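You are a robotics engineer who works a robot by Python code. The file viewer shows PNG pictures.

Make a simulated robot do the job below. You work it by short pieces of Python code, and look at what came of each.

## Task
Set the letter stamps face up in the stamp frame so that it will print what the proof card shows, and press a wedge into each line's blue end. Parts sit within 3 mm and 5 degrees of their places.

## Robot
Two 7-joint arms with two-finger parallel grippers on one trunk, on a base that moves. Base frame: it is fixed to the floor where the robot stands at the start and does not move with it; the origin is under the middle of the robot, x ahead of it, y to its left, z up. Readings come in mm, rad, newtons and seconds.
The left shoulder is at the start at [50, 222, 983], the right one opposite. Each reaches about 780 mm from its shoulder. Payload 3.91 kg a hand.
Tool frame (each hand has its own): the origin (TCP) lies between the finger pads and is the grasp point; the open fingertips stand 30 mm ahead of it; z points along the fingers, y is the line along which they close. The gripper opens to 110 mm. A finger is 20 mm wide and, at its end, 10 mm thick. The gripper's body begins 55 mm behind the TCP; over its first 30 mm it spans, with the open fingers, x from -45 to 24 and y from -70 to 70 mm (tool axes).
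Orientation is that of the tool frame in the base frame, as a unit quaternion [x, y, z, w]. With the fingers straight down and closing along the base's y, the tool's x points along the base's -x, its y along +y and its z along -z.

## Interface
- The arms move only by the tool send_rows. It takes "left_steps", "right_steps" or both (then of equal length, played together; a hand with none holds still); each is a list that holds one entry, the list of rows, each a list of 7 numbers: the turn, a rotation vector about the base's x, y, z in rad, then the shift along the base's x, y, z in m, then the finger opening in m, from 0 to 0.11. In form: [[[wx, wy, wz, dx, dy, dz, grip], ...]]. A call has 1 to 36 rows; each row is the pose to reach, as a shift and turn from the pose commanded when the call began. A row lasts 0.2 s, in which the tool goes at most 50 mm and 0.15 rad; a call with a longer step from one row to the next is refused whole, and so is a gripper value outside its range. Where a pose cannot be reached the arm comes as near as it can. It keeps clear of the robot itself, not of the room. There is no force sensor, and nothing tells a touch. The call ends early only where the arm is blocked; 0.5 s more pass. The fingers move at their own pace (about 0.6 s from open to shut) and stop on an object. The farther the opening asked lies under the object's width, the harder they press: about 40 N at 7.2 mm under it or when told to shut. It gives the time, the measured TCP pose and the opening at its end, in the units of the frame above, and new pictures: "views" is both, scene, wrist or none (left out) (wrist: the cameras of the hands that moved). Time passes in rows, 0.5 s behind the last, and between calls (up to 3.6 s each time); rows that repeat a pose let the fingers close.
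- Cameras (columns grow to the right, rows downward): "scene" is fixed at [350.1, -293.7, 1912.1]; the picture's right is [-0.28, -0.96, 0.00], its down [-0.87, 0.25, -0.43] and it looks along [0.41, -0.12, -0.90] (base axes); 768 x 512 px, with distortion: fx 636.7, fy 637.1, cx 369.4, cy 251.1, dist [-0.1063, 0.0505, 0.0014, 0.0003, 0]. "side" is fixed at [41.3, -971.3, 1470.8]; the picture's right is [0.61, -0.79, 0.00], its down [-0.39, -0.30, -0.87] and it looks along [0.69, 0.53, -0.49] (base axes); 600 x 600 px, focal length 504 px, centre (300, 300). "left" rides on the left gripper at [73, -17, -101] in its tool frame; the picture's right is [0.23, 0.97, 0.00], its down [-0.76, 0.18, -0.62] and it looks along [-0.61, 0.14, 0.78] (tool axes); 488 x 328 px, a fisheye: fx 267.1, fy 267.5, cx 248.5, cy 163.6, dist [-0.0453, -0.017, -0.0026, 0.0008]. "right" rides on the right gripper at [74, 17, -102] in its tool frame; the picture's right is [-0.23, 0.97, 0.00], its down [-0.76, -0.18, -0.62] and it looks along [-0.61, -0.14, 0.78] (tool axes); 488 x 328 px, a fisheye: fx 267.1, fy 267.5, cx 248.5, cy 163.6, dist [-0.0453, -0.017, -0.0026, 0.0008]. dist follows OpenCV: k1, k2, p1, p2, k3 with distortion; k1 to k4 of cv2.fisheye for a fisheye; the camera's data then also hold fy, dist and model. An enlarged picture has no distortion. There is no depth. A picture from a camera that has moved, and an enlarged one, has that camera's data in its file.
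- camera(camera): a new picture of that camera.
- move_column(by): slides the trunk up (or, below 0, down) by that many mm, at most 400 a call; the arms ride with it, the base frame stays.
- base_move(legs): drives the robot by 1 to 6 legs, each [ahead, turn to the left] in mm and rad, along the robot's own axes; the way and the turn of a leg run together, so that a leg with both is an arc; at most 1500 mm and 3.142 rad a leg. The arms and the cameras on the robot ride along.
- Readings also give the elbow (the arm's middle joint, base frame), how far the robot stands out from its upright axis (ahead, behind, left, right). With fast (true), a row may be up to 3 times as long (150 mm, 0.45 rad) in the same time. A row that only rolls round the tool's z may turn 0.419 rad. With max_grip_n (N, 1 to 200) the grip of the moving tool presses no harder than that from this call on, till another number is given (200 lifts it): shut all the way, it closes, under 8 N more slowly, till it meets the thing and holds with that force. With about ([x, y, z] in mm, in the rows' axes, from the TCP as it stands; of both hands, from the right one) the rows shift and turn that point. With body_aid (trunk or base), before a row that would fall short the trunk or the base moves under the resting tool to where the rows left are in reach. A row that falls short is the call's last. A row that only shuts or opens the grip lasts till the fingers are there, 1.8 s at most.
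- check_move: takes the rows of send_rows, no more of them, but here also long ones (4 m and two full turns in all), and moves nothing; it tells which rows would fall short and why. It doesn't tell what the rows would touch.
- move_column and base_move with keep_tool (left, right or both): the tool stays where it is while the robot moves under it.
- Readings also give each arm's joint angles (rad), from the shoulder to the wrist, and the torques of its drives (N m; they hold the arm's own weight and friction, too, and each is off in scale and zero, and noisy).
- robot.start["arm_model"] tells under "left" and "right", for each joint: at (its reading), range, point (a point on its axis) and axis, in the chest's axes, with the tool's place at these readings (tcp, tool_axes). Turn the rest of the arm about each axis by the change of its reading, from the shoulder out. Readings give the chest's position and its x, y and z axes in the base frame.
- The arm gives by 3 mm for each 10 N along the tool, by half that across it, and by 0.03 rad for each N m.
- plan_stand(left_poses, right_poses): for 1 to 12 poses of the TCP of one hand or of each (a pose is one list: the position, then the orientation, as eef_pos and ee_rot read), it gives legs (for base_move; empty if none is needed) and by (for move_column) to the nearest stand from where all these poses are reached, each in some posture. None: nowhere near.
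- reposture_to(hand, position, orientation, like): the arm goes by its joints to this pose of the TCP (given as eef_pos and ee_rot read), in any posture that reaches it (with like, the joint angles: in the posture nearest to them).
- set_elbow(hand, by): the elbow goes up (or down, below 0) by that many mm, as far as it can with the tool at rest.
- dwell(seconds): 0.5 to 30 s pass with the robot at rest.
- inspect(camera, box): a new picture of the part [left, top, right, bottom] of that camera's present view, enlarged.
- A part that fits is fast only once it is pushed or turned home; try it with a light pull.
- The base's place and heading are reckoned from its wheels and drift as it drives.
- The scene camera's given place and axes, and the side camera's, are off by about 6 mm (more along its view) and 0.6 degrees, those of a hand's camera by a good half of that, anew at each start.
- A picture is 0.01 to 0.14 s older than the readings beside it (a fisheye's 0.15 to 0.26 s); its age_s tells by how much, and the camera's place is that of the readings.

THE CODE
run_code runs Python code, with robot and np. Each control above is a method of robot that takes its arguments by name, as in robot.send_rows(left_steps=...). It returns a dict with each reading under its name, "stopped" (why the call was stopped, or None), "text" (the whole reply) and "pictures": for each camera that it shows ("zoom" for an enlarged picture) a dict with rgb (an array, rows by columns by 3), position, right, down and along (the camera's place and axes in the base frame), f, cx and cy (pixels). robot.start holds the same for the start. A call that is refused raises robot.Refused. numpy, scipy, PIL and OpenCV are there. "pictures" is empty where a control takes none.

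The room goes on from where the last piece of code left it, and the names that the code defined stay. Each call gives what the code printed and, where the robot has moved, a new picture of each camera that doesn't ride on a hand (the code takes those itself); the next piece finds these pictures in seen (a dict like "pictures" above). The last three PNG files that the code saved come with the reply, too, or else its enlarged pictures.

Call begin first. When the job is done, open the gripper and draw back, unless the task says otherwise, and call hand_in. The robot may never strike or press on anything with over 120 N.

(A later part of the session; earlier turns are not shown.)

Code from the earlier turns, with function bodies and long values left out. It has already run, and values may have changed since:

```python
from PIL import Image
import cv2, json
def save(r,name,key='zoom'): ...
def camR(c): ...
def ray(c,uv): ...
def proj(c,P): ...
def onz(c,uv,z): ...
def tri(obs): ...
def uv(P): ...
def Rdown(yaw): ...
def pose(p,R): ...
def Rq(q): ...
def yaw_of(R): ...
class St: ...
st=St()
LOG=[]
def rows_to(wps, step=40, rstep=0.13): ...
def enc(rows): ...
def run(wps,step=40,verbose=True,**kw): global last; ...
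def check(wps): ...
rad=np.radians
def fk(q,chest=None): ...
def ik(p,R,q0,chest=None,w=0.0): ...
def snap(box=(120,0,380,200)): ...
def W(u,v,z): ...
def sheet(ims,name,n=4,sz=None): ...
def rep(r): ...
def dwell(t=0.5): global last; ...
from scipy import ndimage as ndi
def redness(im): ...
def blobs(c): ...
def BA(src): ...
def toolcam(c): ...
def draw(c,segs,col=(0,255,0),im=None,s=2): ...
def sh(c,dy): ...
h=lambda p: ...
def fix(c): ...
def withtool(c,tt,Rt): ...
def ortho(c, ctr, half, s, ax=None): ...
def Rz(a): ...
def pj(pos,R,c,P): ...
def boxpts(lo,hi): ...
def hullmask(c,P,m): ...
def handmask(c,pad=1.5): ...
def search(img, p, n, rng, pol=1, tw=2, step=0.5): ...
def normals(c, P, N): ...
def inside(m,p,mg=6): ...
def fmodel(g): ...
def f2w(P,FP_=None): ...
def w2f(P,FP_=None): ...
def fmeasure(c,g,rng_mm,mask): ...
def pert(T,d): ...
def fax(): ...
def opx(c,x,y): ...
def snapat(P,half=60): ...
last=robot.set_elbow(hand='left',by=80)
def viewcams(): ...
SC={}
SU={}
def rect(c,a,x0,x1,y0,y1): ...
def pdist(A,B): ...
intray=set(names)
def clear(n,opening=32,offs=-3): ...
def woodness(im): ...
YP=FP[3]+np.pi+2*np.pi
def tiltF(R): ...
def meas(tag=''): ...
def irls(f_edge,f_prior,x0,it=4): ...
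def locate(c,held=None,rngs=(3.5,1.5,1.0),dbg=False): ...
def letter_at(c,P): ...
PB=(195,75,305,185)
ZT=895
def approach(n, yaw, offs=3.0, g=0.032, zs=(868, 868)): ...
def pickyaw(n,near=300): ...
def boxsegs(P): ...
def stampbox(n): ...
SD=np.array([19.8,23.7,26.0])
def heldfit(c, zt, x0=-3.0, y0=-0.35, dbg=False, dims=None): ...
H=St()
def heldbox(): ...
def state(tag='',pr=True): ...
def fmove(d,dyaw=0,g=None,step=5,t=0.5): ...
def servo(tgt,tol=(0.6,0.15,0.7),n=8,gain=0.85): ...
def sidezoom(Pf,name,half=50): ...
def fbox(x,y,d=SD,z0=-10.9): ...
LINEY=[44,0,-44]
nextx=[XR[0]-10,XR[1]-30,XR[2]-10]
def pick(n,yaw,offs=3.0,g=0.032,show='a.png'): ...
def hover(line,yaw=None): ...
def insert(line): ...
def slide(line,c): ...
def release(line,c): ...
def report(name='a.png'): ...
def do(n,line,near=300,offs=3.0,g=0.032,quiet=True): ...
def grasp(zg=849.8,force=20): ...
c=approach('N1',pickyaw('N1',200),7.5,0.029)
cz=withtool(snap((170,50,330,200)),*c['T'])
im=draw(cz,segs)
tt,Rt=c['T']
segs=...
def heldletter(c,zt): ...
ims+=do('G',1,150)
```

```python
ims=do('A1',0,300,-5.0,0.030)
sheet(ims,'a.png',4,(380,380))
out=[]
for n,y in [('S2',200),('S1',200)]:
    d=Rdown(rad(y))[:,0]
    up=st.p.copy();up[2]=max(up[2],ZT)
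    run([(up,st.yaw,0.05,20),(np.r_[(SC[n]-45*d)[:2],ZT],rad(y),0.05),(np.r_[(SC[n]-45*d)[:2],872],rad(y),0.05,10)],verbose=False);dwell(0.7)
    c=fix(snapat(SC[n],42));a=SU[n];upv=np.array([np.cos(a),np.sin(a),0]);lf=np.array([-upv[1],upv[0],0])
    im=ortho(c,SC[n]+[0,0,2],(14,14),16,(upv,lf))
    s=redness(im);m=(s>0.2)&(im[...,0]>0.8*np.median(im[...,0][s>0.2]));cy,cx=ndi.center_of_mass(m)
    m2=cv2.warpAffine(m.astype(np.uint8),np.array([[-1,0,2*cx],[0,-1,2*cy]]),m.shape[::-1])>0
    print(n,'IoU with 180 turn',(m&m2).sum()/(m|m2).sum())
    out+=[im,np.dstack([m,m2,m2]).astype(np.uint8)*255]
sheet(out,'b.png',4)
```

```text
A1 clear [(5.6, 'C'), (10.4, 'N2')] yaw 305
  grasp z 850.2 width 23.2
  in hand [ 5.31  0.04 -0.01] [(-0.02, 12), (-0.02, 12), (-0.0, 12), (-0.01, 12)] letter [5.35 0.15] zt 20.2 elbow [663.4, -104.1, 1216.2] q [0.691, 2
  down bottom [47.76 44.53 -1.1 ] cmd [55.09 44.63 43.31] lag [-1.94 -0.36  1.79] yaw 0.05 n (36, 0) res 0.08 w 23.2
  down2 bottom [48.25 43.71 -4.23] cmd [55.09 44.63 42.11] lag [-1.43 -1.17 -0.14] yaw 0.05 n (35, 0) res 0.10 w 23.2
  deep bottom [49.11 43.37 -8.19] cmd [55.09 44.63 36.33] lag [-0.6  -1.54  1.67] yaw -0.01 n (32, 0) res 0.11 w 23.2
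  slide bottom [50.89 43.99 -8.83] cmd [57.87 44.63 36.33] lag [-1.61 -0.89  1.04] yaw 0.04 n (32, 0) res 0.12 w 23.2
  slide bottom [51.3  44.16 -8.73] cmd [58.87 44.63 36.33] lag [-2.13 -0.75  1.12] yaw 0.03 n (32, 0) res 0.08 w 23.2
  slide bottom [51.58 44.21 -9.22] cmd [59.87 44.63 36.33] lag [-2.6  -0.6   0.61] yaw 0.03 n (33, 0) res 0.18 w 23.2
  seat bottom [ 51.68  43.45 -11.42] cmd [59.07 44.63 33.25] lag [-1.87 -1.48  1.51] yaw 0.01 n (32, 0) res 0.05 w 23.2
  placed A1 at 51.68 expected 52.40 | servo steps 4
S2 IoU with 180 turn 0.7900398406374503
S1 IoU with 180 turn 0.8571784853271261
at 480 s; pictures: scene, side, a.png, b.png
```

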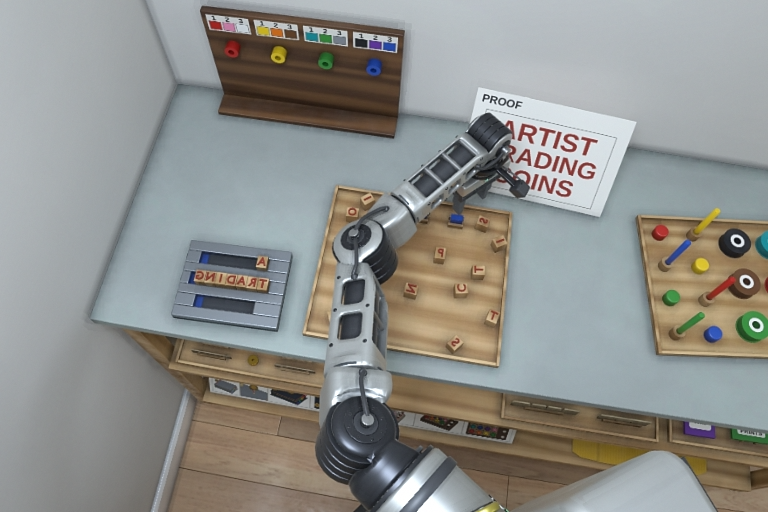

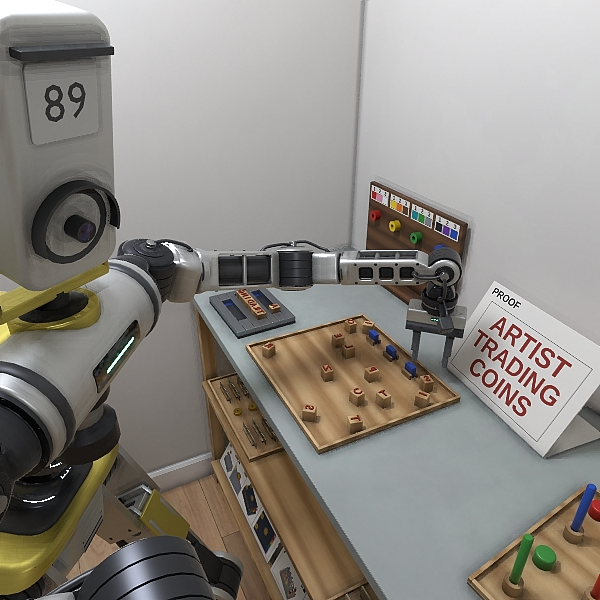

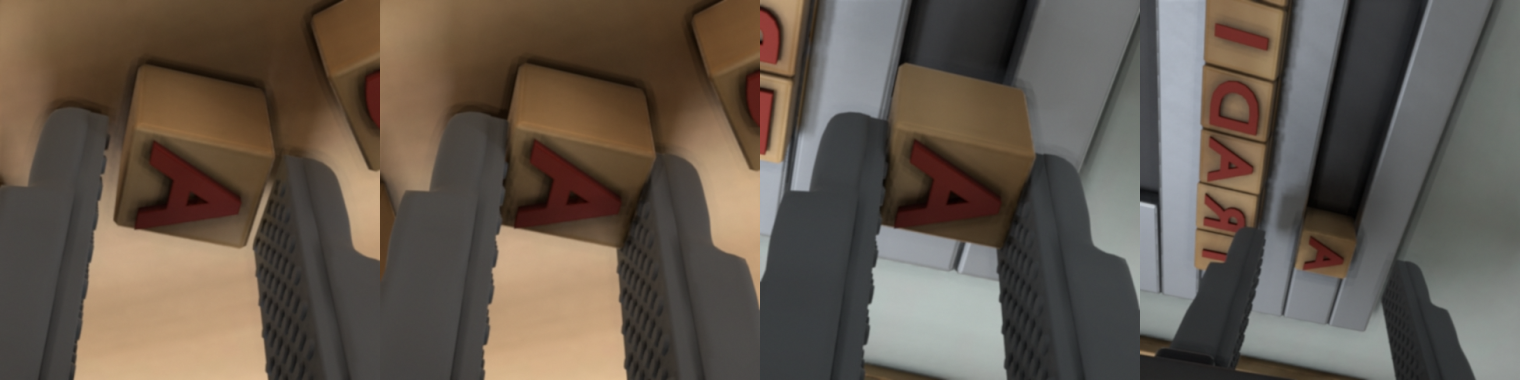

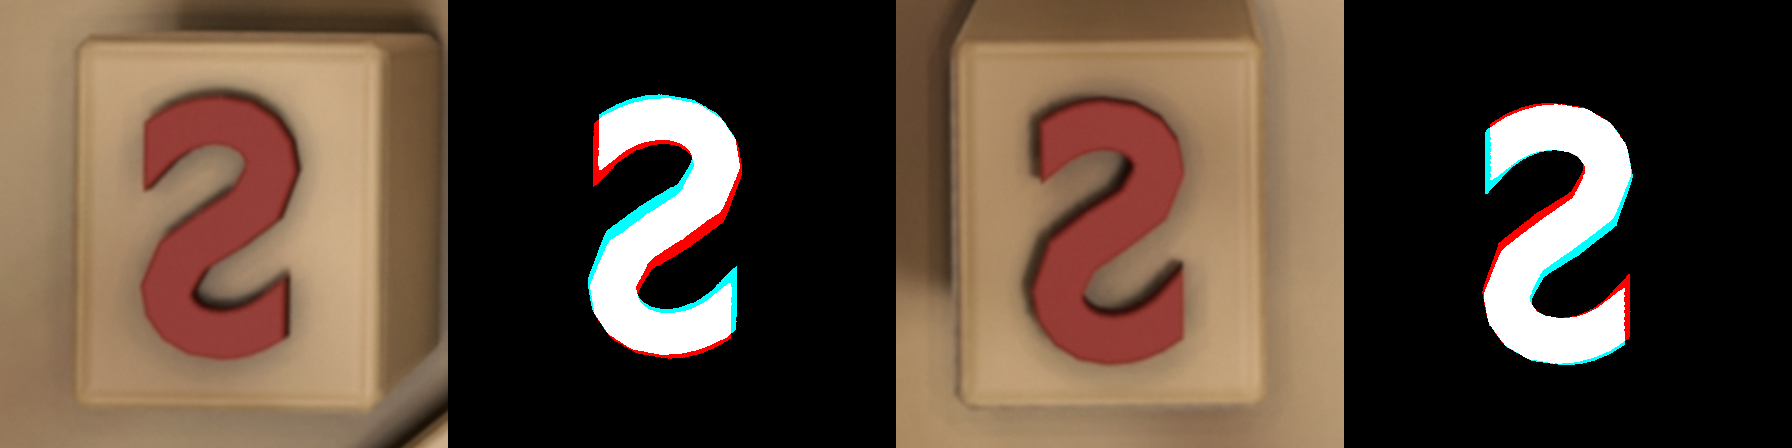

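```python
SU['S2']+=np.pi
run([(np.r_[st.p[:2],ZT+5],st.yaw,0.05,20),(W(930,-100,ZT+5),rad(290),0.032)],verbose=False)
for n,near in [('R2',450),('T2',411),('T1',160),('I2',187),('S1',320),('S2',206),('C',344),('O',336),('I1',375),('N2',330)]:
    y=pickyaw(n,near);print(n,'%.0f'%np.degrees(y),clear(n),check([(np.r_[SC[n][:2],ZT],(y+st.yaw)/2,0.032),(np.r_[SC[n][:2],ZT],y,0.032),(np.r_[SC[n][:2],849],y,0.032)])[:200])
```

```text
R2 450 [(122.8, 'E'), (127.5, 'N2')] every row is in reach
T2 411 [(43.7, 'C'), (45.8, 'S2')] every row is in reach
T1 160 [(16.0, 'C'), (39.4, 'P')] every row is in reach
I2 7 [(23.7, 'S1'), (36.4, 'T1')] every row is in reach
S1 321 [(12.6, 'W3'), (17.5, 'I2')] every row is in reach
S2 206 [(45.7, 'T2'), (71.3, 'C')] every row is in reach
C 344 [(15.1, 'T1'), (40.1, 'T2')] every row is in reach
O 336 [(5.8, 'I1'), (25.8, 'W1')] every row is in reach
I1 375 [(2.3, 'O'), (13.3, 'W1')] every row is in reach
N2 329 [(52.4, 'C'), (56.3, 'L')] every row is in reach
at 483 s; pictures: scene, side
```

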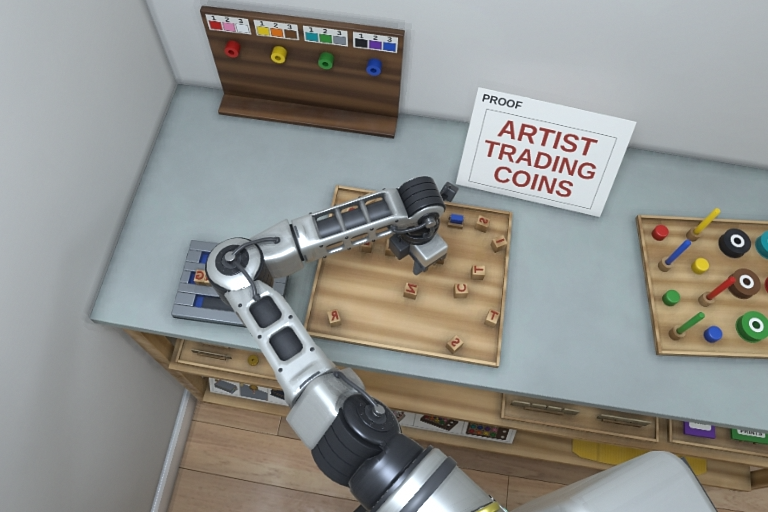

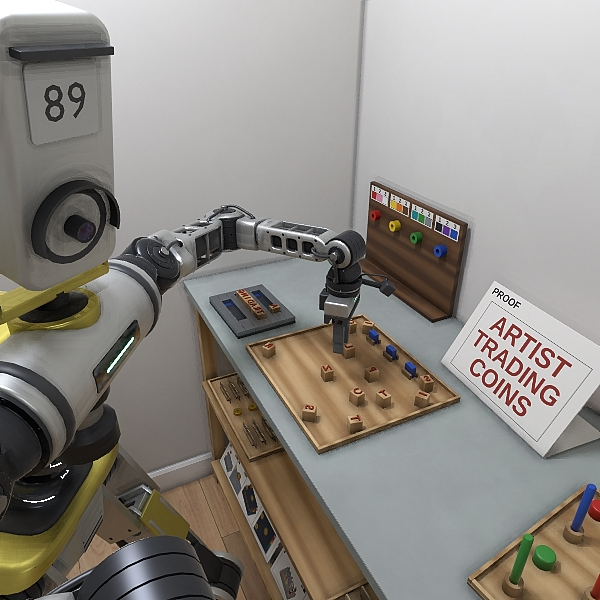

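```python
SU['I2']+=np.pi
BOX=(95,0,335,190)
ims=do('R2',0,450);print(LOG[-25][4])
ims+=do('T1',0,160)
ims+=do('I2',0,187)
sheet(ims,'a.png',4,(380,380));sidezoom((0,0,0),'c.png');
```

```text
R2 clear [(122.8, 'E'), (127.5, 'N2')] yaw 450
  grasp z 850.4 width 23.3
  in hand [-1.47 -0.29  0.02] [(0.0, 12), (0.11, 12), (0.13, 12), (-0.1, 12)] letter [-0.95 -0.1 ] zt 20.4 elbow [656.8, -89.8, 1201.5] q [0.805, 2.11
  down bottom [30.12 44.49 -3.21] cmd [28.35 45.34 43.39] lag [ 0.32 -1.1  -0.19] yaw 0.17 n (115, 12) res 0.10 w 23.3
  deep bottom [ 29.7   44.41 -10.29] cmd [28.35 45.34 36.6 ] lag [-0.06 -1.18 -0.48] yaw 0.13 n (103, 11) res 0.10 w 23.3
  slide bottom [ 31.23  44.47 -10.05] cmd [30.55 45.34 36.6 ] lag [-0.78 -1.13 -0.24] yaw 0.17 n (105, 10) res 0.08 w 23.3
  slide bottom [31.81 44.46 -9.28] cmd [31.55 45.34 36.6 ] lag [-1.15 -1.09  0.52] yaw 0.16 n (106, 10) res 0.11 w 23.3
  slide bottom [31.89 44.45 -9.29] cmd [32.55 45.34 36.6 ] lag [-1.97 -1.1   0.53] yaw 0.16 n (103, 10) res 0.10 w 23.3
  seat bottom [ 31.88  44.47 -10.15] cmd [31.75 45.34 33.59] lag [-1.18 -1.24  2.68] yaw 0.18 n (104, 10) res 0.11 w 23.3
  seat bottom [ 31.87  44.5  -10.42] cmd [31.75 45.34 31.73] lag [-1.38 -1.17  4.26] yaw 0.19 n (104, 10) res 0.08 w 23.3
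  placed R2 at 31.87 expected 32.40 | servo steps 4
[0.689, 2.086, -1.3, 1.731, -1.21, 1.007, 1.805]
T1 clear [(16.0, 'C'), (39.4, 'P')] yaw 160
  grasp z 850.8 width 23.2
  in hand [-2.02 -0.71 -0.  ] [(-0.03, 12), (-0.38, 2), (0.1, 12), (-0.03, 12)] letter [-1.9  -0.25] zt 20.8 elbow [661.8, -89.3, 1202.1] q [0.822, 2.
  down bottom [ 9.08 44.17 -2.59] cmd [ 7.53 44.28 43.17] lag [-0.58 -0.29  1.04] yaw -0.20 n (144, 34) res 0.13 w 23.2
  deep bottom [ 8.92 43.79 -8.55] cmd [ 7.53 44.28 35.75] lag [-0.79 -0.74  2.48] yaw -0.16 n (140, 33) res 0.11 w 23.2
  slide bottom [ 9.34 43.77 -8.47] cmd [10.51 44.28 35.75] lag [-2.93 -0.93  2.58] yaw 0.02 n (141, 33) res 0.11 w 23.2
  slide bottom [10.47 43.63 -8.47] cmd [11.51 44.28 35.75] lag [-2.87 -0.91  2.58] yaw 0.01 n (134, 30) res 0.13 w 23.2
  slide bottom [10.9  43.6  -8.48] cmd [12.51 44.28 35.75] lag [-3.37 -1.08  2.56] yaw 0.00 n (132, 30) res 0.11 w 23.2
  slide bottom [11.09 43.64 -8.53] cmd [13.51 44.28 35.75] lag [-4.01 -0.89  2.53] yaw 0.05 n (132, 30) res 0.10 w 23.2
  slide bottom [11.19 43.7  -8.55] cmd [14.51 44.28 35.75] lag [-4.9  -0.83  2.51] yaw 0.04 n (132, 30) res 0.10 w 23.2
  seat bottom [11.22 43.79 -8.68] cmd [13.71 44.28 32.  ] lag [-4.11 -0.81  6.12] yaw 0.09 n (131, 30) res 0.09 w 23.2
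  seat bottom [10.97 44.03 -9.15] cmd [13.71 44.28 28.69] lag [-4.39 -0.69  8.97] yaw 0.14 n (134, 30) res 0.13 w 23.2
  placed T1 at 10.97 expected 12.40 | servo steps 13
I2 clear [(29.5, 'S1'), (62.0, 'W3')] yaw 187
  grasp z 850.5 width 23.2
  in hand [-4.4   0.01 -0.01] [(-0.01, 12), (-0.05, 9), (0.0, 12), (-0.0, 12)] letter [-4.2   0.15] zt 20.5 elbow [661.8, -90.8, 1202.0] q [0.813, 2.1
  down bottom [-10.5   44.43  -2.28] cmd [-14.86  44.98  44.01] lag [ 0.04 -0.89  0.24] yaw -0.21 n (147, 30) res 0.13 w 23.2
  deep bottom [-11.27  44.33  -9.68] cmd [-14.86  44.98  36.29] lag [-0.79 -1.03  0.56] yaw -0.23 n (142, 30) res 0.13 w 23.2
  slide bottom [ -8.5   43.81 -10.01] cmd [-11.69  44.98  36.29] lag [-1.17 -1.5   0.23] yaw -0.23 n (146, 30) res 0.13 w 23.2
  slide bottom [-7.77 43.96 -9.91] cmd [-10.69  44.98  36.29] lag [-1.43 -1.41  0.33] yaw -0.20 n (146, 30) res 0.13 w 23.2
  slide bottom [-7.57 44.05 -9.83] cmd [-9.69 44.98 36.29] lag [-2.16 -1.35  0.42] yaw -0.16 n (145, 30) res 0.12 w 23.2
  seat bottom [ -7.58  43.74 -11.87] cmd [-10.49  44.98  33.81] lag [-1.39 -1.65  0.85] yaw -0.17 n (143, 30) res 0.12 w 23.2
  placed I2 at -7.58 expected -7.60 | servo steps 7
at 607 s; pictures: scene, side, a.png, c.png
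```

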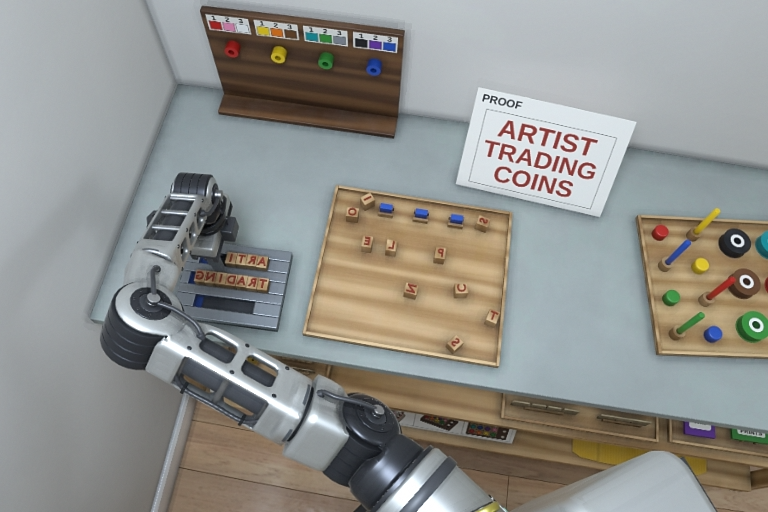

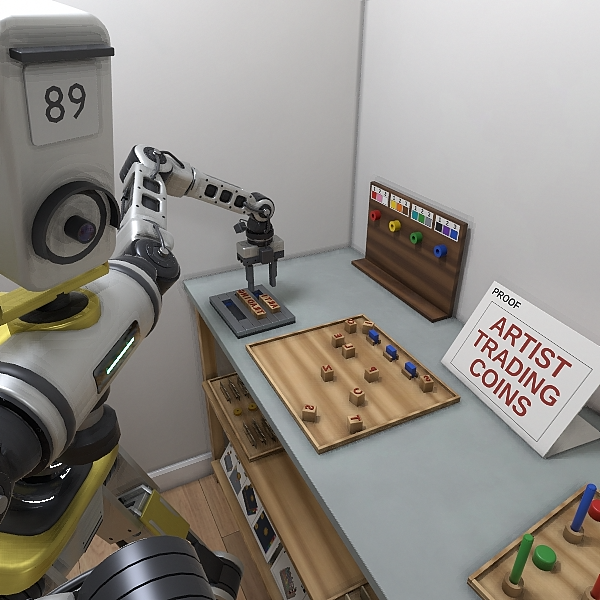

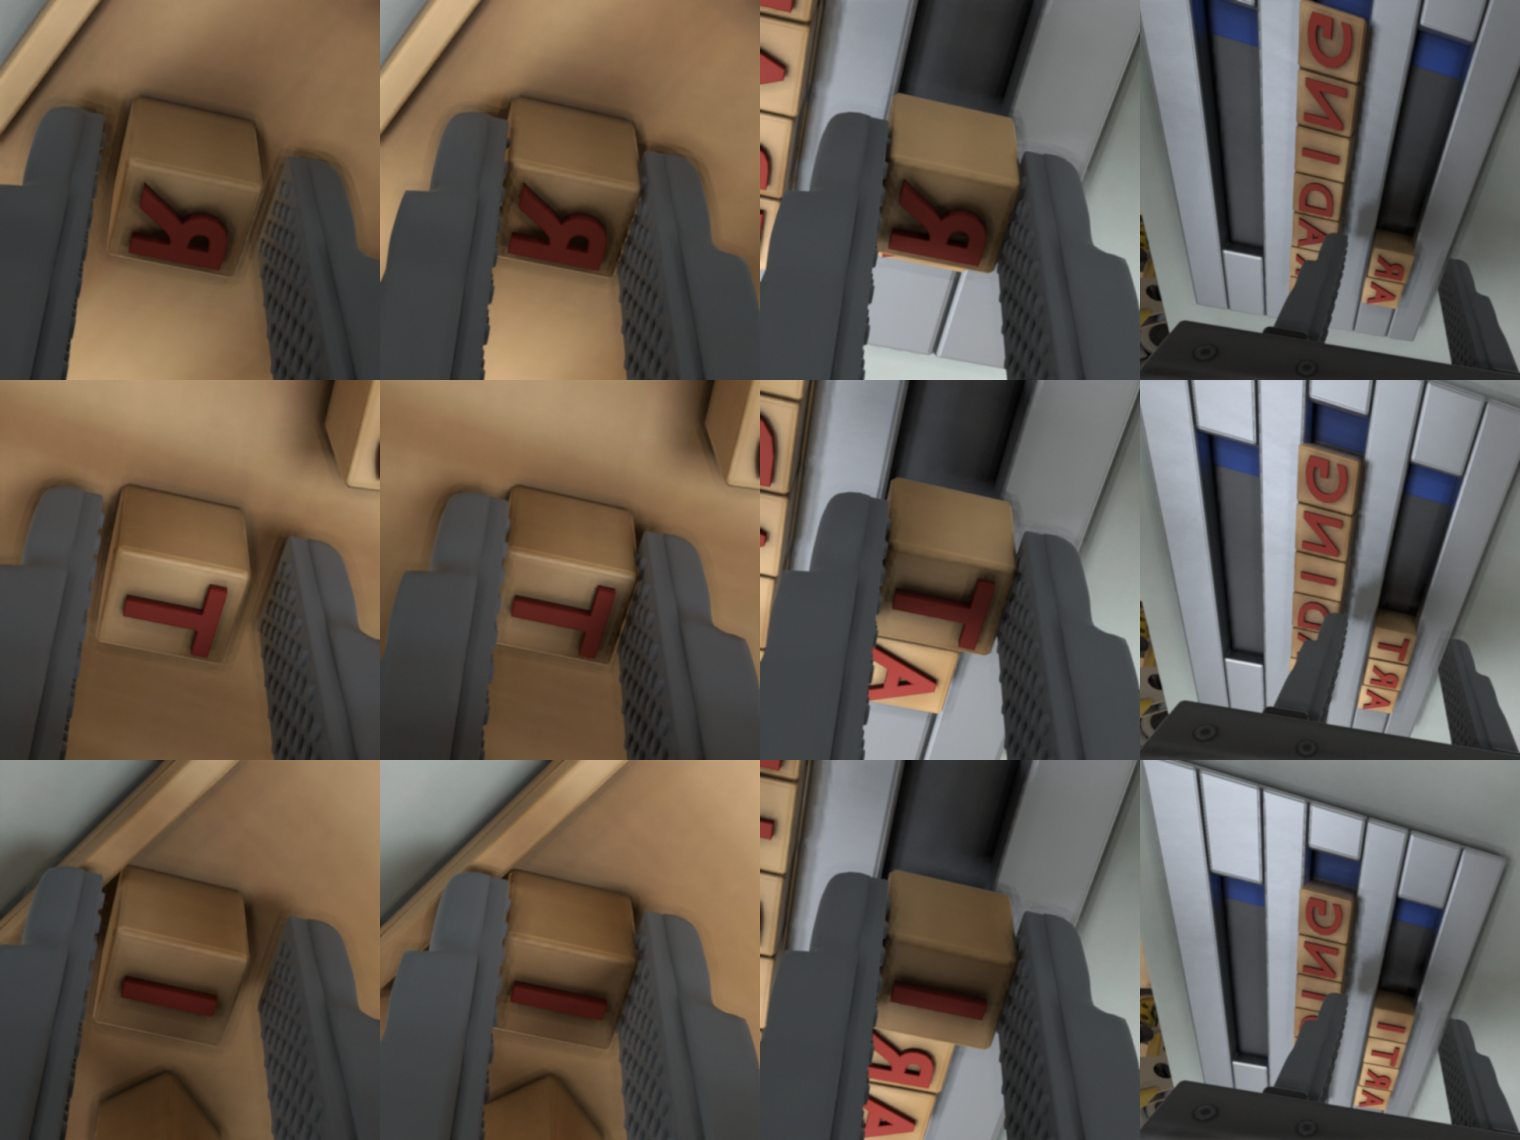

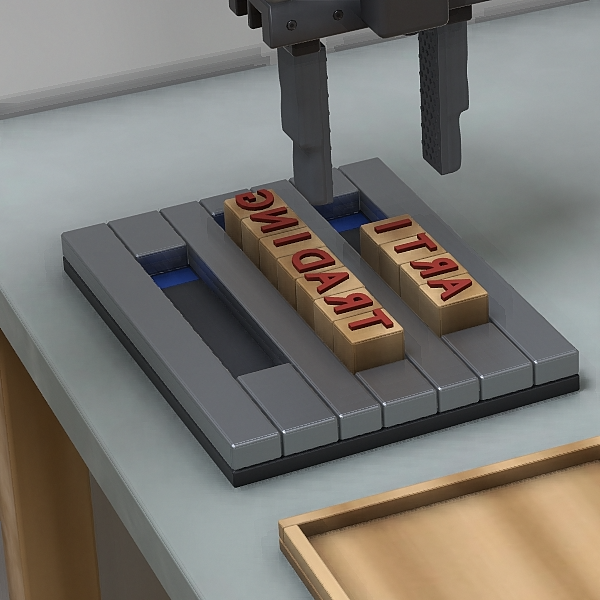

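```python
ZFLOOR=-12.1
grasp.__defaults__=(849.3,28)
def hover(line,yaw=None):
    yaw=YP if yaw is None else yaw
    x=nextx[line]-3.5;y=LINEY[line];o=Rz(yaw-YP)@[H.x,0,0]
    run([(f2w((x+o[0],y,ZT+5-817)),yaw,0,30),(f2w((x+o[0],y,H.zt+26+26)),yaw,0,10)],verbose=False);dwell(0.5)
    hc=snap(PB);f_,q=heldfit(hc,H.zt,H.x);dz=np.clip((0.1-f_[1])/0.22,-1.5,5);H.zt+=dz;H.x=f_[0]-0.55*dz
    f_,q=heldfit(hc,H.zt,H.x);l,im=heldletter(hc,H.zt);H.pics.append(hc);H.im=im
    print('  in hand',f_,q,'letter',l,'zt %.1f dz %.1f'%(H.zt,dz))
    assert abs(l[0]-H.x)<2 and abs(l[1]-0.3)<0.7 and abs(f_[2])<0.05,'odd in-hand pose'
    H.x=f_[0] if abs(f_[0]-l[0]+0.2)<0.7 else l[0]-0.2
def slide(line,c):
    lagz=lambda c:c['F'][0][2]-w2f(st.p)[2];xs=nextx[line]-0.3
    fmove((max(0,xs-c['b'][0]-0.5),0,0),step=2);c=state('slide')
    for i in range(4):
        xp=c['b'][0];fmove((1.0,0,0));c=state('slide');lag=c['F'][0][0]-w2f(st.p)[0]
        if lag<-1.0 and c['b'][0]-xp<0.4 and c['b'][0]>xs-1.3: break
    fmove((-0.8,0,max(ZFLOOR-0.4-c['b'][2],-3.0+min(lagz(c),3))),step=2);c=state('seat')
    if c['b'][2]>ZFLOOR+0.9 and lagz(c)<2: fmove((0,0,-1.2),step=2);c=state('seat')
    return c
def pick(n,yaw,offs=3.0,g=0.032,show='a.png'):
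    c=approach(n,yaw,offs,g)
    c0,c1=grasp();H.name=n;H.zt=c1['T'][0][2]-830;H.x=-offs;H.y=0.15;H.dims=SD;H.pics=[c,c0,c1]
    assert 21.5<last['left_width']<23.7 and 17.5<H.zt<22,'odd grasp'
    run([(st.p+[0,0,12],st.yaw,0,6),(np.r_[st.p[:2],ZT+5],st.yaw,0,15)],verbose=False);intray.discard(n)
ims=do('S1',0,320)
ims+=do('T2',0,411)
sheet(ims,'a.png',4,(380,380));sidezoom((0,0,0),'c.png');
```

```text
S1 clear [(12.6, 'W3'), (79.3, 'P')] yaw 321
  grasp z 849.2 width 23.1
  in hand [-4.27  0.14 -0.01] [(-0.03, 12), (-0.0, 10), (0.0, 12), (-0.01, 12)] letter [-4.18  0.25] zt 20.9 dz 1.7
  down bottom [-30.9   43.37  -2.34] cmd [-34.75  44.64  44.68] lag [-0.17 -1.33 -0.09] yaw 0.04 n (130, 30) res 0.10 w 23.1
  deep bottom [-30.53  43.54  -9.68] cmd [-34.75  44.64  37.02] lag [ 0.15 -1.37  0.23] yaw -0.04 n (125, 30) res 0.09 w 23.1
  slide bottom [-28.81  43.73 -10.79] cmd [-32.63  44.64  37.02] lag [-0.18 -1.   -0.88] yaw 0.04 n (125, 30) res 0.12 w 23.1
  slide bottom [-28.74  43.83  -9.97] cmd [-31.63  44.64  37.02] lag [-1.14 -0.92 -0.06] yaw 0.03 n (125, 30) res 0.09 w 23.1
  seat bottom [-27.76  43.87 -12.34] cmd [-32.43  44.64  34.48] lag [ 0.64 -0.88  0.11] yaw 0.04 n (125, 30) res 0.12 w 23.1
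  placed S1 at -27.76 expected -27.60 | servo steps 5
T2 clear [(43.7, 'C'), (45.8, 'S2')] yaw 411
  grasp z 848.3 width 23.4
  in hand [-3.89  0.12 -0.  ] [(-0.01, 12), (0.01, 2), (0.02, 12), (-0.04, 12)] letter [-3.76  0.3 ] zt 19.5 dz 1.2
  down bottom [-49.87  44.22  -2.47] cmd [-54.1   44.74  43.09] lag [ 0.47 -0.52 -0.08] yaw -0.06 n (109, 30) res 0.13 w 23.4
  deep bottom [-50.54  43.73  -9.19] cmd [-54.1   44.74  35.56] lag [-0.22 -1.12  0.73] yaw -0.06 n (106, 30) res 0.14 w 23.4
  slide bottom [-49.52  44.27  -9.32] cmd [-51.96  44.74  35.56] lag [-1.32 -0.55  0.6 ] yaw -0.01 n (106, 30) res 0.18 w 23.4
  slide bottom [-48.26  44.25  -9.9 ] cmd [-50.96  44.74  35.56] lag [-1.07 -0.54  0.01] yaw -0.07 n (106, 30) res 0.11 w 23.4
  slide bottom [-47.56  44.33  -9.98] cmd [-49.96  44.74  35.56] lag [-1.29 -0.48 -0.05] yaw -0.08 n (106, 30) res 0.12 w 23.4
  slide bottom [-46.81  44.32 -10.28] cmd [-48.96  44.74  35.56] lag [-1.42 -0.46 -0.35] yaw -0.13 n (107, 30) res 0.09 w 23.4
  slide bottom [-46.54  44.52  -9.89] cmd [-47.96  44.74  35.56] lag [-2.32 -0.28  0.02] yaw -0.03 n (108, 30) res 0.15 w 23.4
  seat bottom [-46.37  44.43 -11.36] cmd [-48.76  44.74  32.95] lag [-1.29 -0.41  1.17] yaw -0.04 n (107, 30) res 0.11 w 23.4
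  placed T2 at -46.37 expected -47.60 | servo steps 6
at 677 s; pictures: scene, side, a.png, c.png
```

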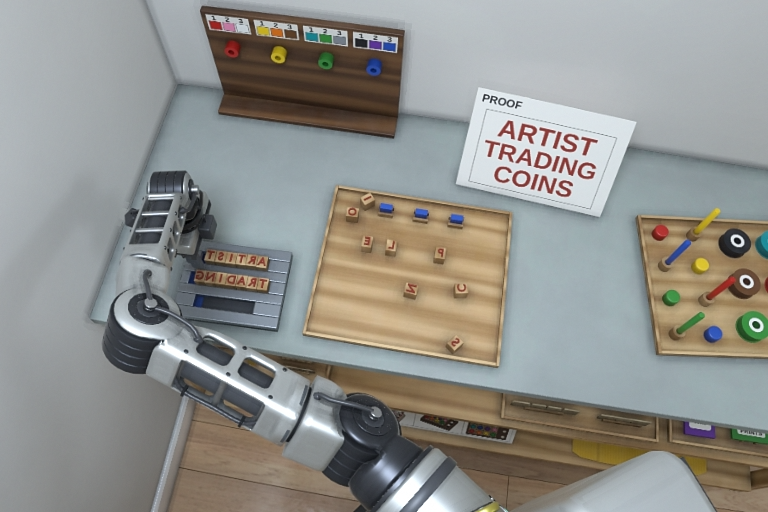

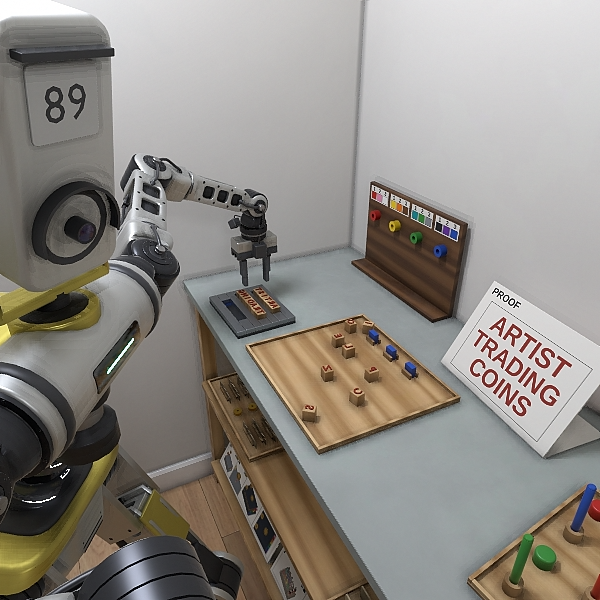

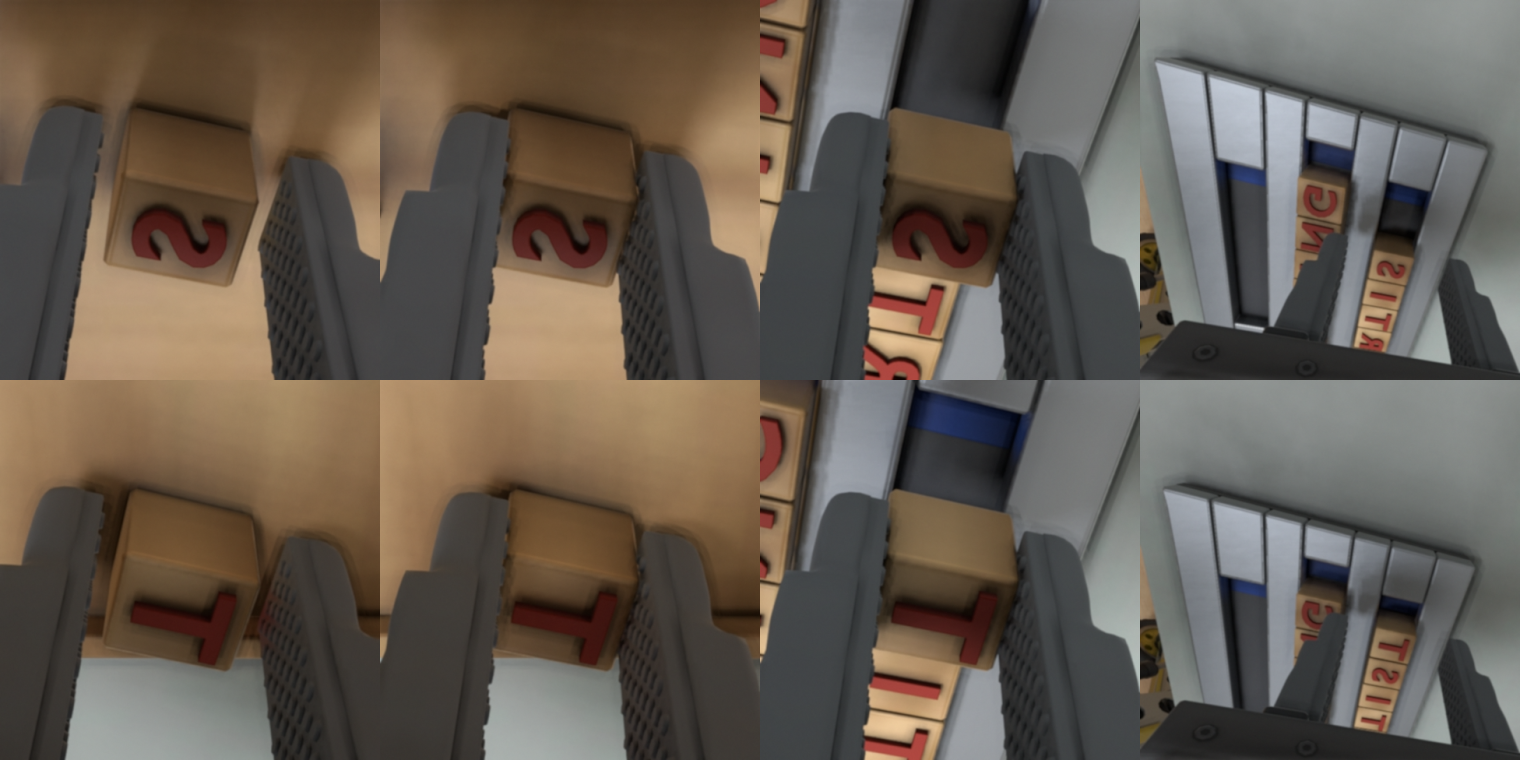

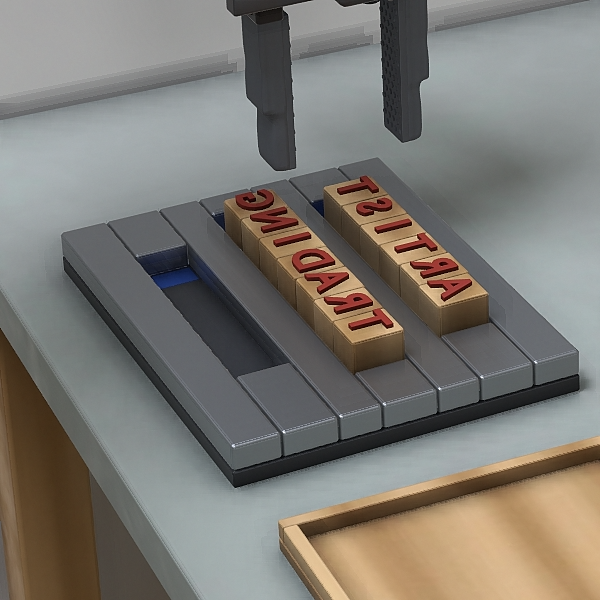

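```python
def fmodel(g):
    P=[];N=[];K=[]
    for k in range(3):
        y=(1-k)*g[0];xl,xr=g[2+k],g[5+k]
        for s in (1,-1):
            for t in np.linspace(0.03,0.97,55): P.append((xl+(xr-xl)*t,y+s*g[1],0));N.append((0,s,0));K.append(0)
            for t in np.linspace(0.15,0.85,10):
                P.append((xl+(-97-xl)*t,y+s*g[9],g[8]));N.append((0,s,0));K.append(1)
                P.append((xr+(97-xr)*t,y+s*g[9],g[8]));N.append((0,s,0));K.append(1)
        for t in np.linspace(-9,9,12):
            P.append((xl,y+t,0));N.append((-1,0,0));K.append(2)
            P.append((xr,y+t,0));N.append((1,0,0));K.append(2)
    return np.array(P,float),np.array(N,float),np.array(K)
BOX=(170,0,380,190)
ims=do('C',2,344)
ims+=do('O',2,336,3.0,0.031)
sheet(ims,'a.png',4,(380,380));sidezoom((0,0,0),'c.png');
```

```text
C clear [(45.6, 'P'), (52.7, 'N2')] yaw 344
  grasp z 848.2 width 23.0
  in hand [-0.86  0.13 -0.01] [(-0.04, 12), (-0.0, 12), (0.07, 12), (-0.07, 12)] letter [-0.69  0.15] zt 19.0 dz 0.9
  down bottom [ 38.51 -44.58  -2.08] cmd [ 38.34 -43.1   41.99] lag [-0.59 -1.82  0.94] yaw 0.02 n (96, 0) res 0.07 w 23.0
  deep bottom [ 37.56 -44.13 -10.67] cmd [ 38.34 -43.1   34.07] lag [-1.56 -1.31  0.27] yaw -0.00 n (90, 0) res 0.09 w 23.0
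  slide bottom [ 42.33 -44.25  -9.07] cmd [ 42.38 -43.1   34.07] lag [-0.77 -1.4   1.87] yaw -0.07 n (92, 0) res 0.07 w 23.0
  slide bottom [ 41.29 -44.3   -9.59] cmd [ 43.38 -43.1   34.07] lag [-2.72 -1.59  1.36] yaw 0.08 n (94, 0) res 0.08 w 23.0
  seat bottom [ 42.78 -44.13 -10.86] cmd [ 42.58 -43.1   32.43] lag [-0.45 -1.35  1.73] yaw 0.11 n (93, 0) res 0.09 w 23.0
  seat bottom [ 41.59 -44.09 -11.75] cmd [ 42.58 -43.1   31.23] lag [-1.63 -1.24  2.04] yaw 0.11 n (90, 0) res 0.09 w 23.0
  placed C at 41.59 expected 42.40 | servo steps 5
O clear [(5.8, 'I1'), (26.3, 'W1')] yaw 336
  grasp z 849.9 width 23.1
  in hand [-2.75  0.13 -0.01] [(-0.02, 12), (-0.02, 12), (0.03, 12), (-0.02, 12)] letter [-2.64  0.3 ] zt 21.1 dz 1.2
  down bottom [ 18.85 -44.29  -3.19] cmd [ 16.81 -43.16  43.62] lag [-0.76 -1.36  0.25] yaw 0.18 n (101, 22) res 0.08 w 23.1
  deep bottom [ 19.26 -44.52  -9.52] cmd [ 16.81 -43.16  36.81] lag [-0.34 -1.72  0.72] yaw 0.19 n (89, 17) res 0.09 w 23.1
  slide bottom [ 22.24 -44.51 -10.17] cmd [ 19.15 -43.16  36.81] lag [ 0.42 -1.58  0.08] yaw 0.26 n (85, 12) res 0.07 w 23.1
  slide bottom [ 22.32 -44.58  -9.96] cmd [ 20.15 -43.16  36.81] lag [-0.34 -1.75  0.31] yaw 0.24 n (85, 12) res 0.06 w 23.1
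  slide bottom [ 22.36 -44.56  -9.77] cmd [ 21.15 -43.16  36.81] lag [-1.13 -1.74  0.5 ] yaw 0.26 n (86, 12) res 0.07 w 23.1
  seat bottom [ 22.33 -44.55 -11.22] cmd [ 20.35 -43.16  34.32] lag [-0.64 -1.58  1.53] yaw 0.25 n (86, 12) res 0.08 w 23.1
  placed O at 22.33 expected 22.40 | servo steps 4
at 734 s; pictures: scene, side, a.png, c.png
```

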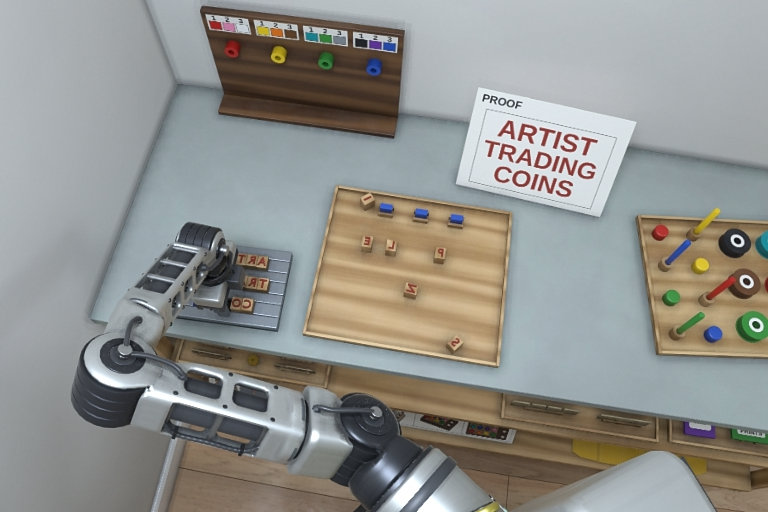

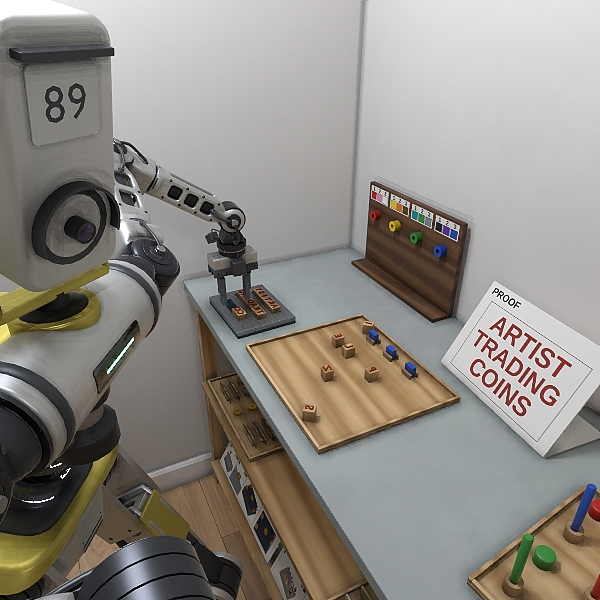

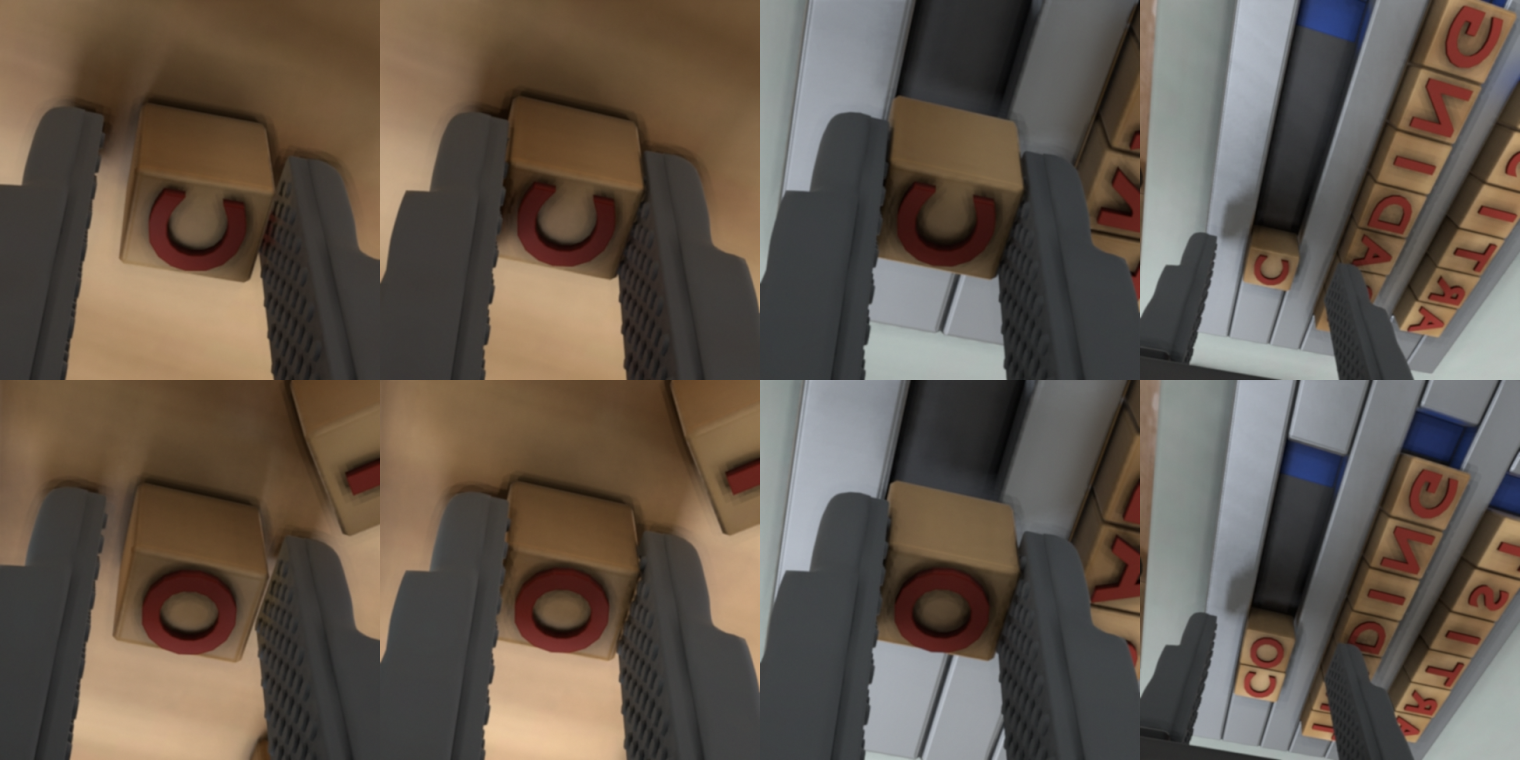

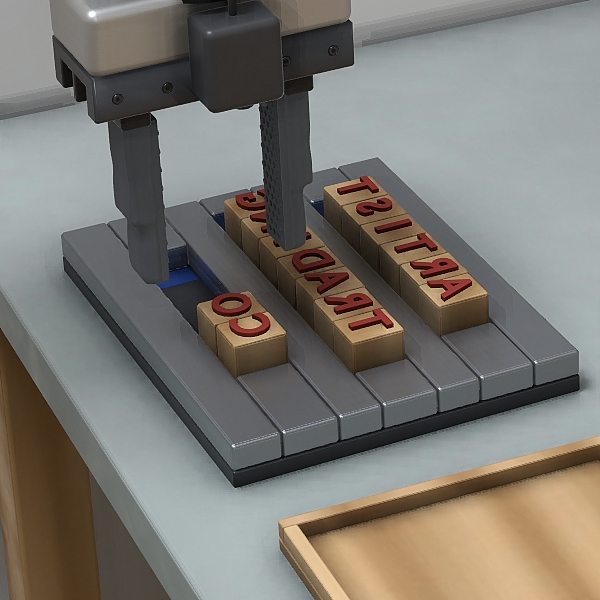

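```python
ims=do('I1',2,375)
ims+=do('N2',2,330)
ims+=do('S2',2,206)
sheet(ims,'a.png',4,(380,380));sidezoom((0,0,0),'c.png');
```

```text
I1 clear [(13.3, 'W1'), (61.5, 'E')] yaw 375
  grasp z 849.6 width 23.0
  in hand [-2.79  0.11 -0.  ] [(-0.02, 12), (-0.0, 8), (0.06, 12), (-0.04, 12)] letter [-2.7   0.15] zt 19.9 dz 0.2
  down bottom [ -1.07 -43.05  -0.77] cmd [ -3.23 -41.88  42.54] lag [-0.77 -1.34  2.54] yaw 0.03 n (119, 24) res 0.11 w 23.0
  down2 bottom [ -1.04 -43.69  -1.67] cmd [ -3.23 -41.88  41.34] lag [-0.71 -2.    2.85] yaw -0.04 n (120, 24) res 0.11 w 23.0
  deep bottom [ -0.18 -43.83 -11.24] cmd [ -3.23 -41.88  33.01] lag [ 0.1  -2.09  1.61] yaw 0.07 n (108, 24) res 0.12 w 23.0
  slide bottom [  0.81 -43.73 -11.97] cmd [ -1.45 -41.88  33.01] lag [-0.54 -1.91  0.89] yaw -0.02 n (108, 24) res 0.07 w 23.0
  slide bottom [  1.95 -43.76 -11.86] cmd [ -0.45 -41.88  33.01] lag [-0.43 -1.99  0.99] yaw -0.04 n (107, 24) res 0.09 w 23.0
  slide bottom [  2.32 -43.79 -11.52] cmd [  0.55 -41.88  33.01] lag [-0.92 -2.13  1.34] yaw 0.04 n (106, 24) res 0.11 w 23.0
  slide bottom [  2.32 -43.79 -11.52] cmd [  1.55 -41.88  33.01] lag [-1.91 -2.14  1.34] yaw 0.04 n (106, 24) res 0.11 w 23.0
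  seat bottom [  2.2  -43.78 -11.54] cmd [  0.75 -41.88  32.03] lag [-1.31 -2.12  2.29] yaw 0.05 n (106, 24) res 0.11 w 23.0
  placed I1 at 2.20 expected 2.40 | servo steps 5
N2 clear [(56.3, 'L'), (59.8, 'P')] yaw 329
  grasp z 849.6 width 23.0
  in hand [-3.55  0.12 -0.  ] [(-0.0, 12), (-0.01, 6), (0.01, 12), (-0.01, 12)] letter [-3.42  0.3 ] zt 20.5 dz 0.9
  down bottom [-20.26 -43.89  -1.47] cmd [-23.76 -42.19  43.59] lag [-0.1  -2.02  1.48] yaw 0.02 n (118, 32) res 0.09 w 23.0
  deep bottom [-20.96 -43.64 -11.08] cmd [-23.76 -42.19  35.06] lag [-0.81 -1.79  0.4 ] yaw 0.01 n (105, 29) res 0.04 w 23.0
  slide bottom [-19.08 -43.7  -11.08] cmd [-21.21 -42.19  35.06] lag [-1.35 -1.67  0.41] yaw 0.04 n (105, 28) res 0.05 w 23.0
  slide bottom [-18.33 -43.84  -9.96] cmd [-20.21 -42.19  35.06] lag [-1.69 -1.71  1.52] yaw 0.04 n (107, 28) res 0.06 w 23.0
  slide bottom [-17.85 -43.74 -10.33] cmd [-19.21 -42.19  35.06] lag [-2.08 -1.92  1.17] yaw 0.04 n (108, 28) res 0.07 w 23.0
  slide bottom [-17.71 -43.6  -10.48] cmd [-18.21 -42.19  35.06] lag [-3.   -1.58  1.01] yaw 0.08 n (107, 28) res 0.05 w 23.0
  seat bottom [-17.86 -43.68 -12.04] cmd [-19.01 -42.19  33.07] lag [-2.42 -1.82  1.43] yaw 0.04 n (104, 27) res 0.05 w 23.0
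  placed N2 at -17.86 expected -17.60 | servo steps 5
S2 clear [(142.4, 'P'), (195.6, 'L')] yaw 206
  grasp z 849.6 width 22.7
  in hand [-2.07  0.1  -0.01] [(-0.02, 12), (-0.01, 8), (0.07, 12), (-0.06, 12)] letter [-1.89  0.25] zt 19.8 dz 0.2
  down bottom [-39.97 -43.94  -1.51] cmd [-41.9  -42.96  43.58] lag [ 0.1  -1.3   0.73] yaw 0.05 n (107, 36) res 0.03 w 22.7
  deep bottom [-41.29 -43.77  -8.98] cmd [-41.9  -42.96  35.09] lag [-1.19 -1.12  1.75] yaw 0.05 n (103, 36) res 0.08 w 22.7
  slide bottom [-38.15 -43.68  -9.06] cmd [-39.01 -42.96  35.09] lag [-1.29 -1.03  1.65] yaw 0.07 n (105, 36) res 0.06 w 22.7
  slide bottom [-37.82 -43.68  -9.22] cmd [-38.01 -42.96  35.09] lag [-1.89 -1.05  1.49] yaw 0.07 n (103, 36) res 0.05 w 22.7
  seat bottom [-38.05 -44.54  -9.85] cmd [-38.81 -42.96  33.59] lag [-1.38 -1.88  2.37] yaw 0.03 n (104, 35) res 0.07 w 22.7
  placed S2 at -38.05 expected -37.60 | servo steps 5
at 835 s; pictures: scene, side, a.png, c.png
```

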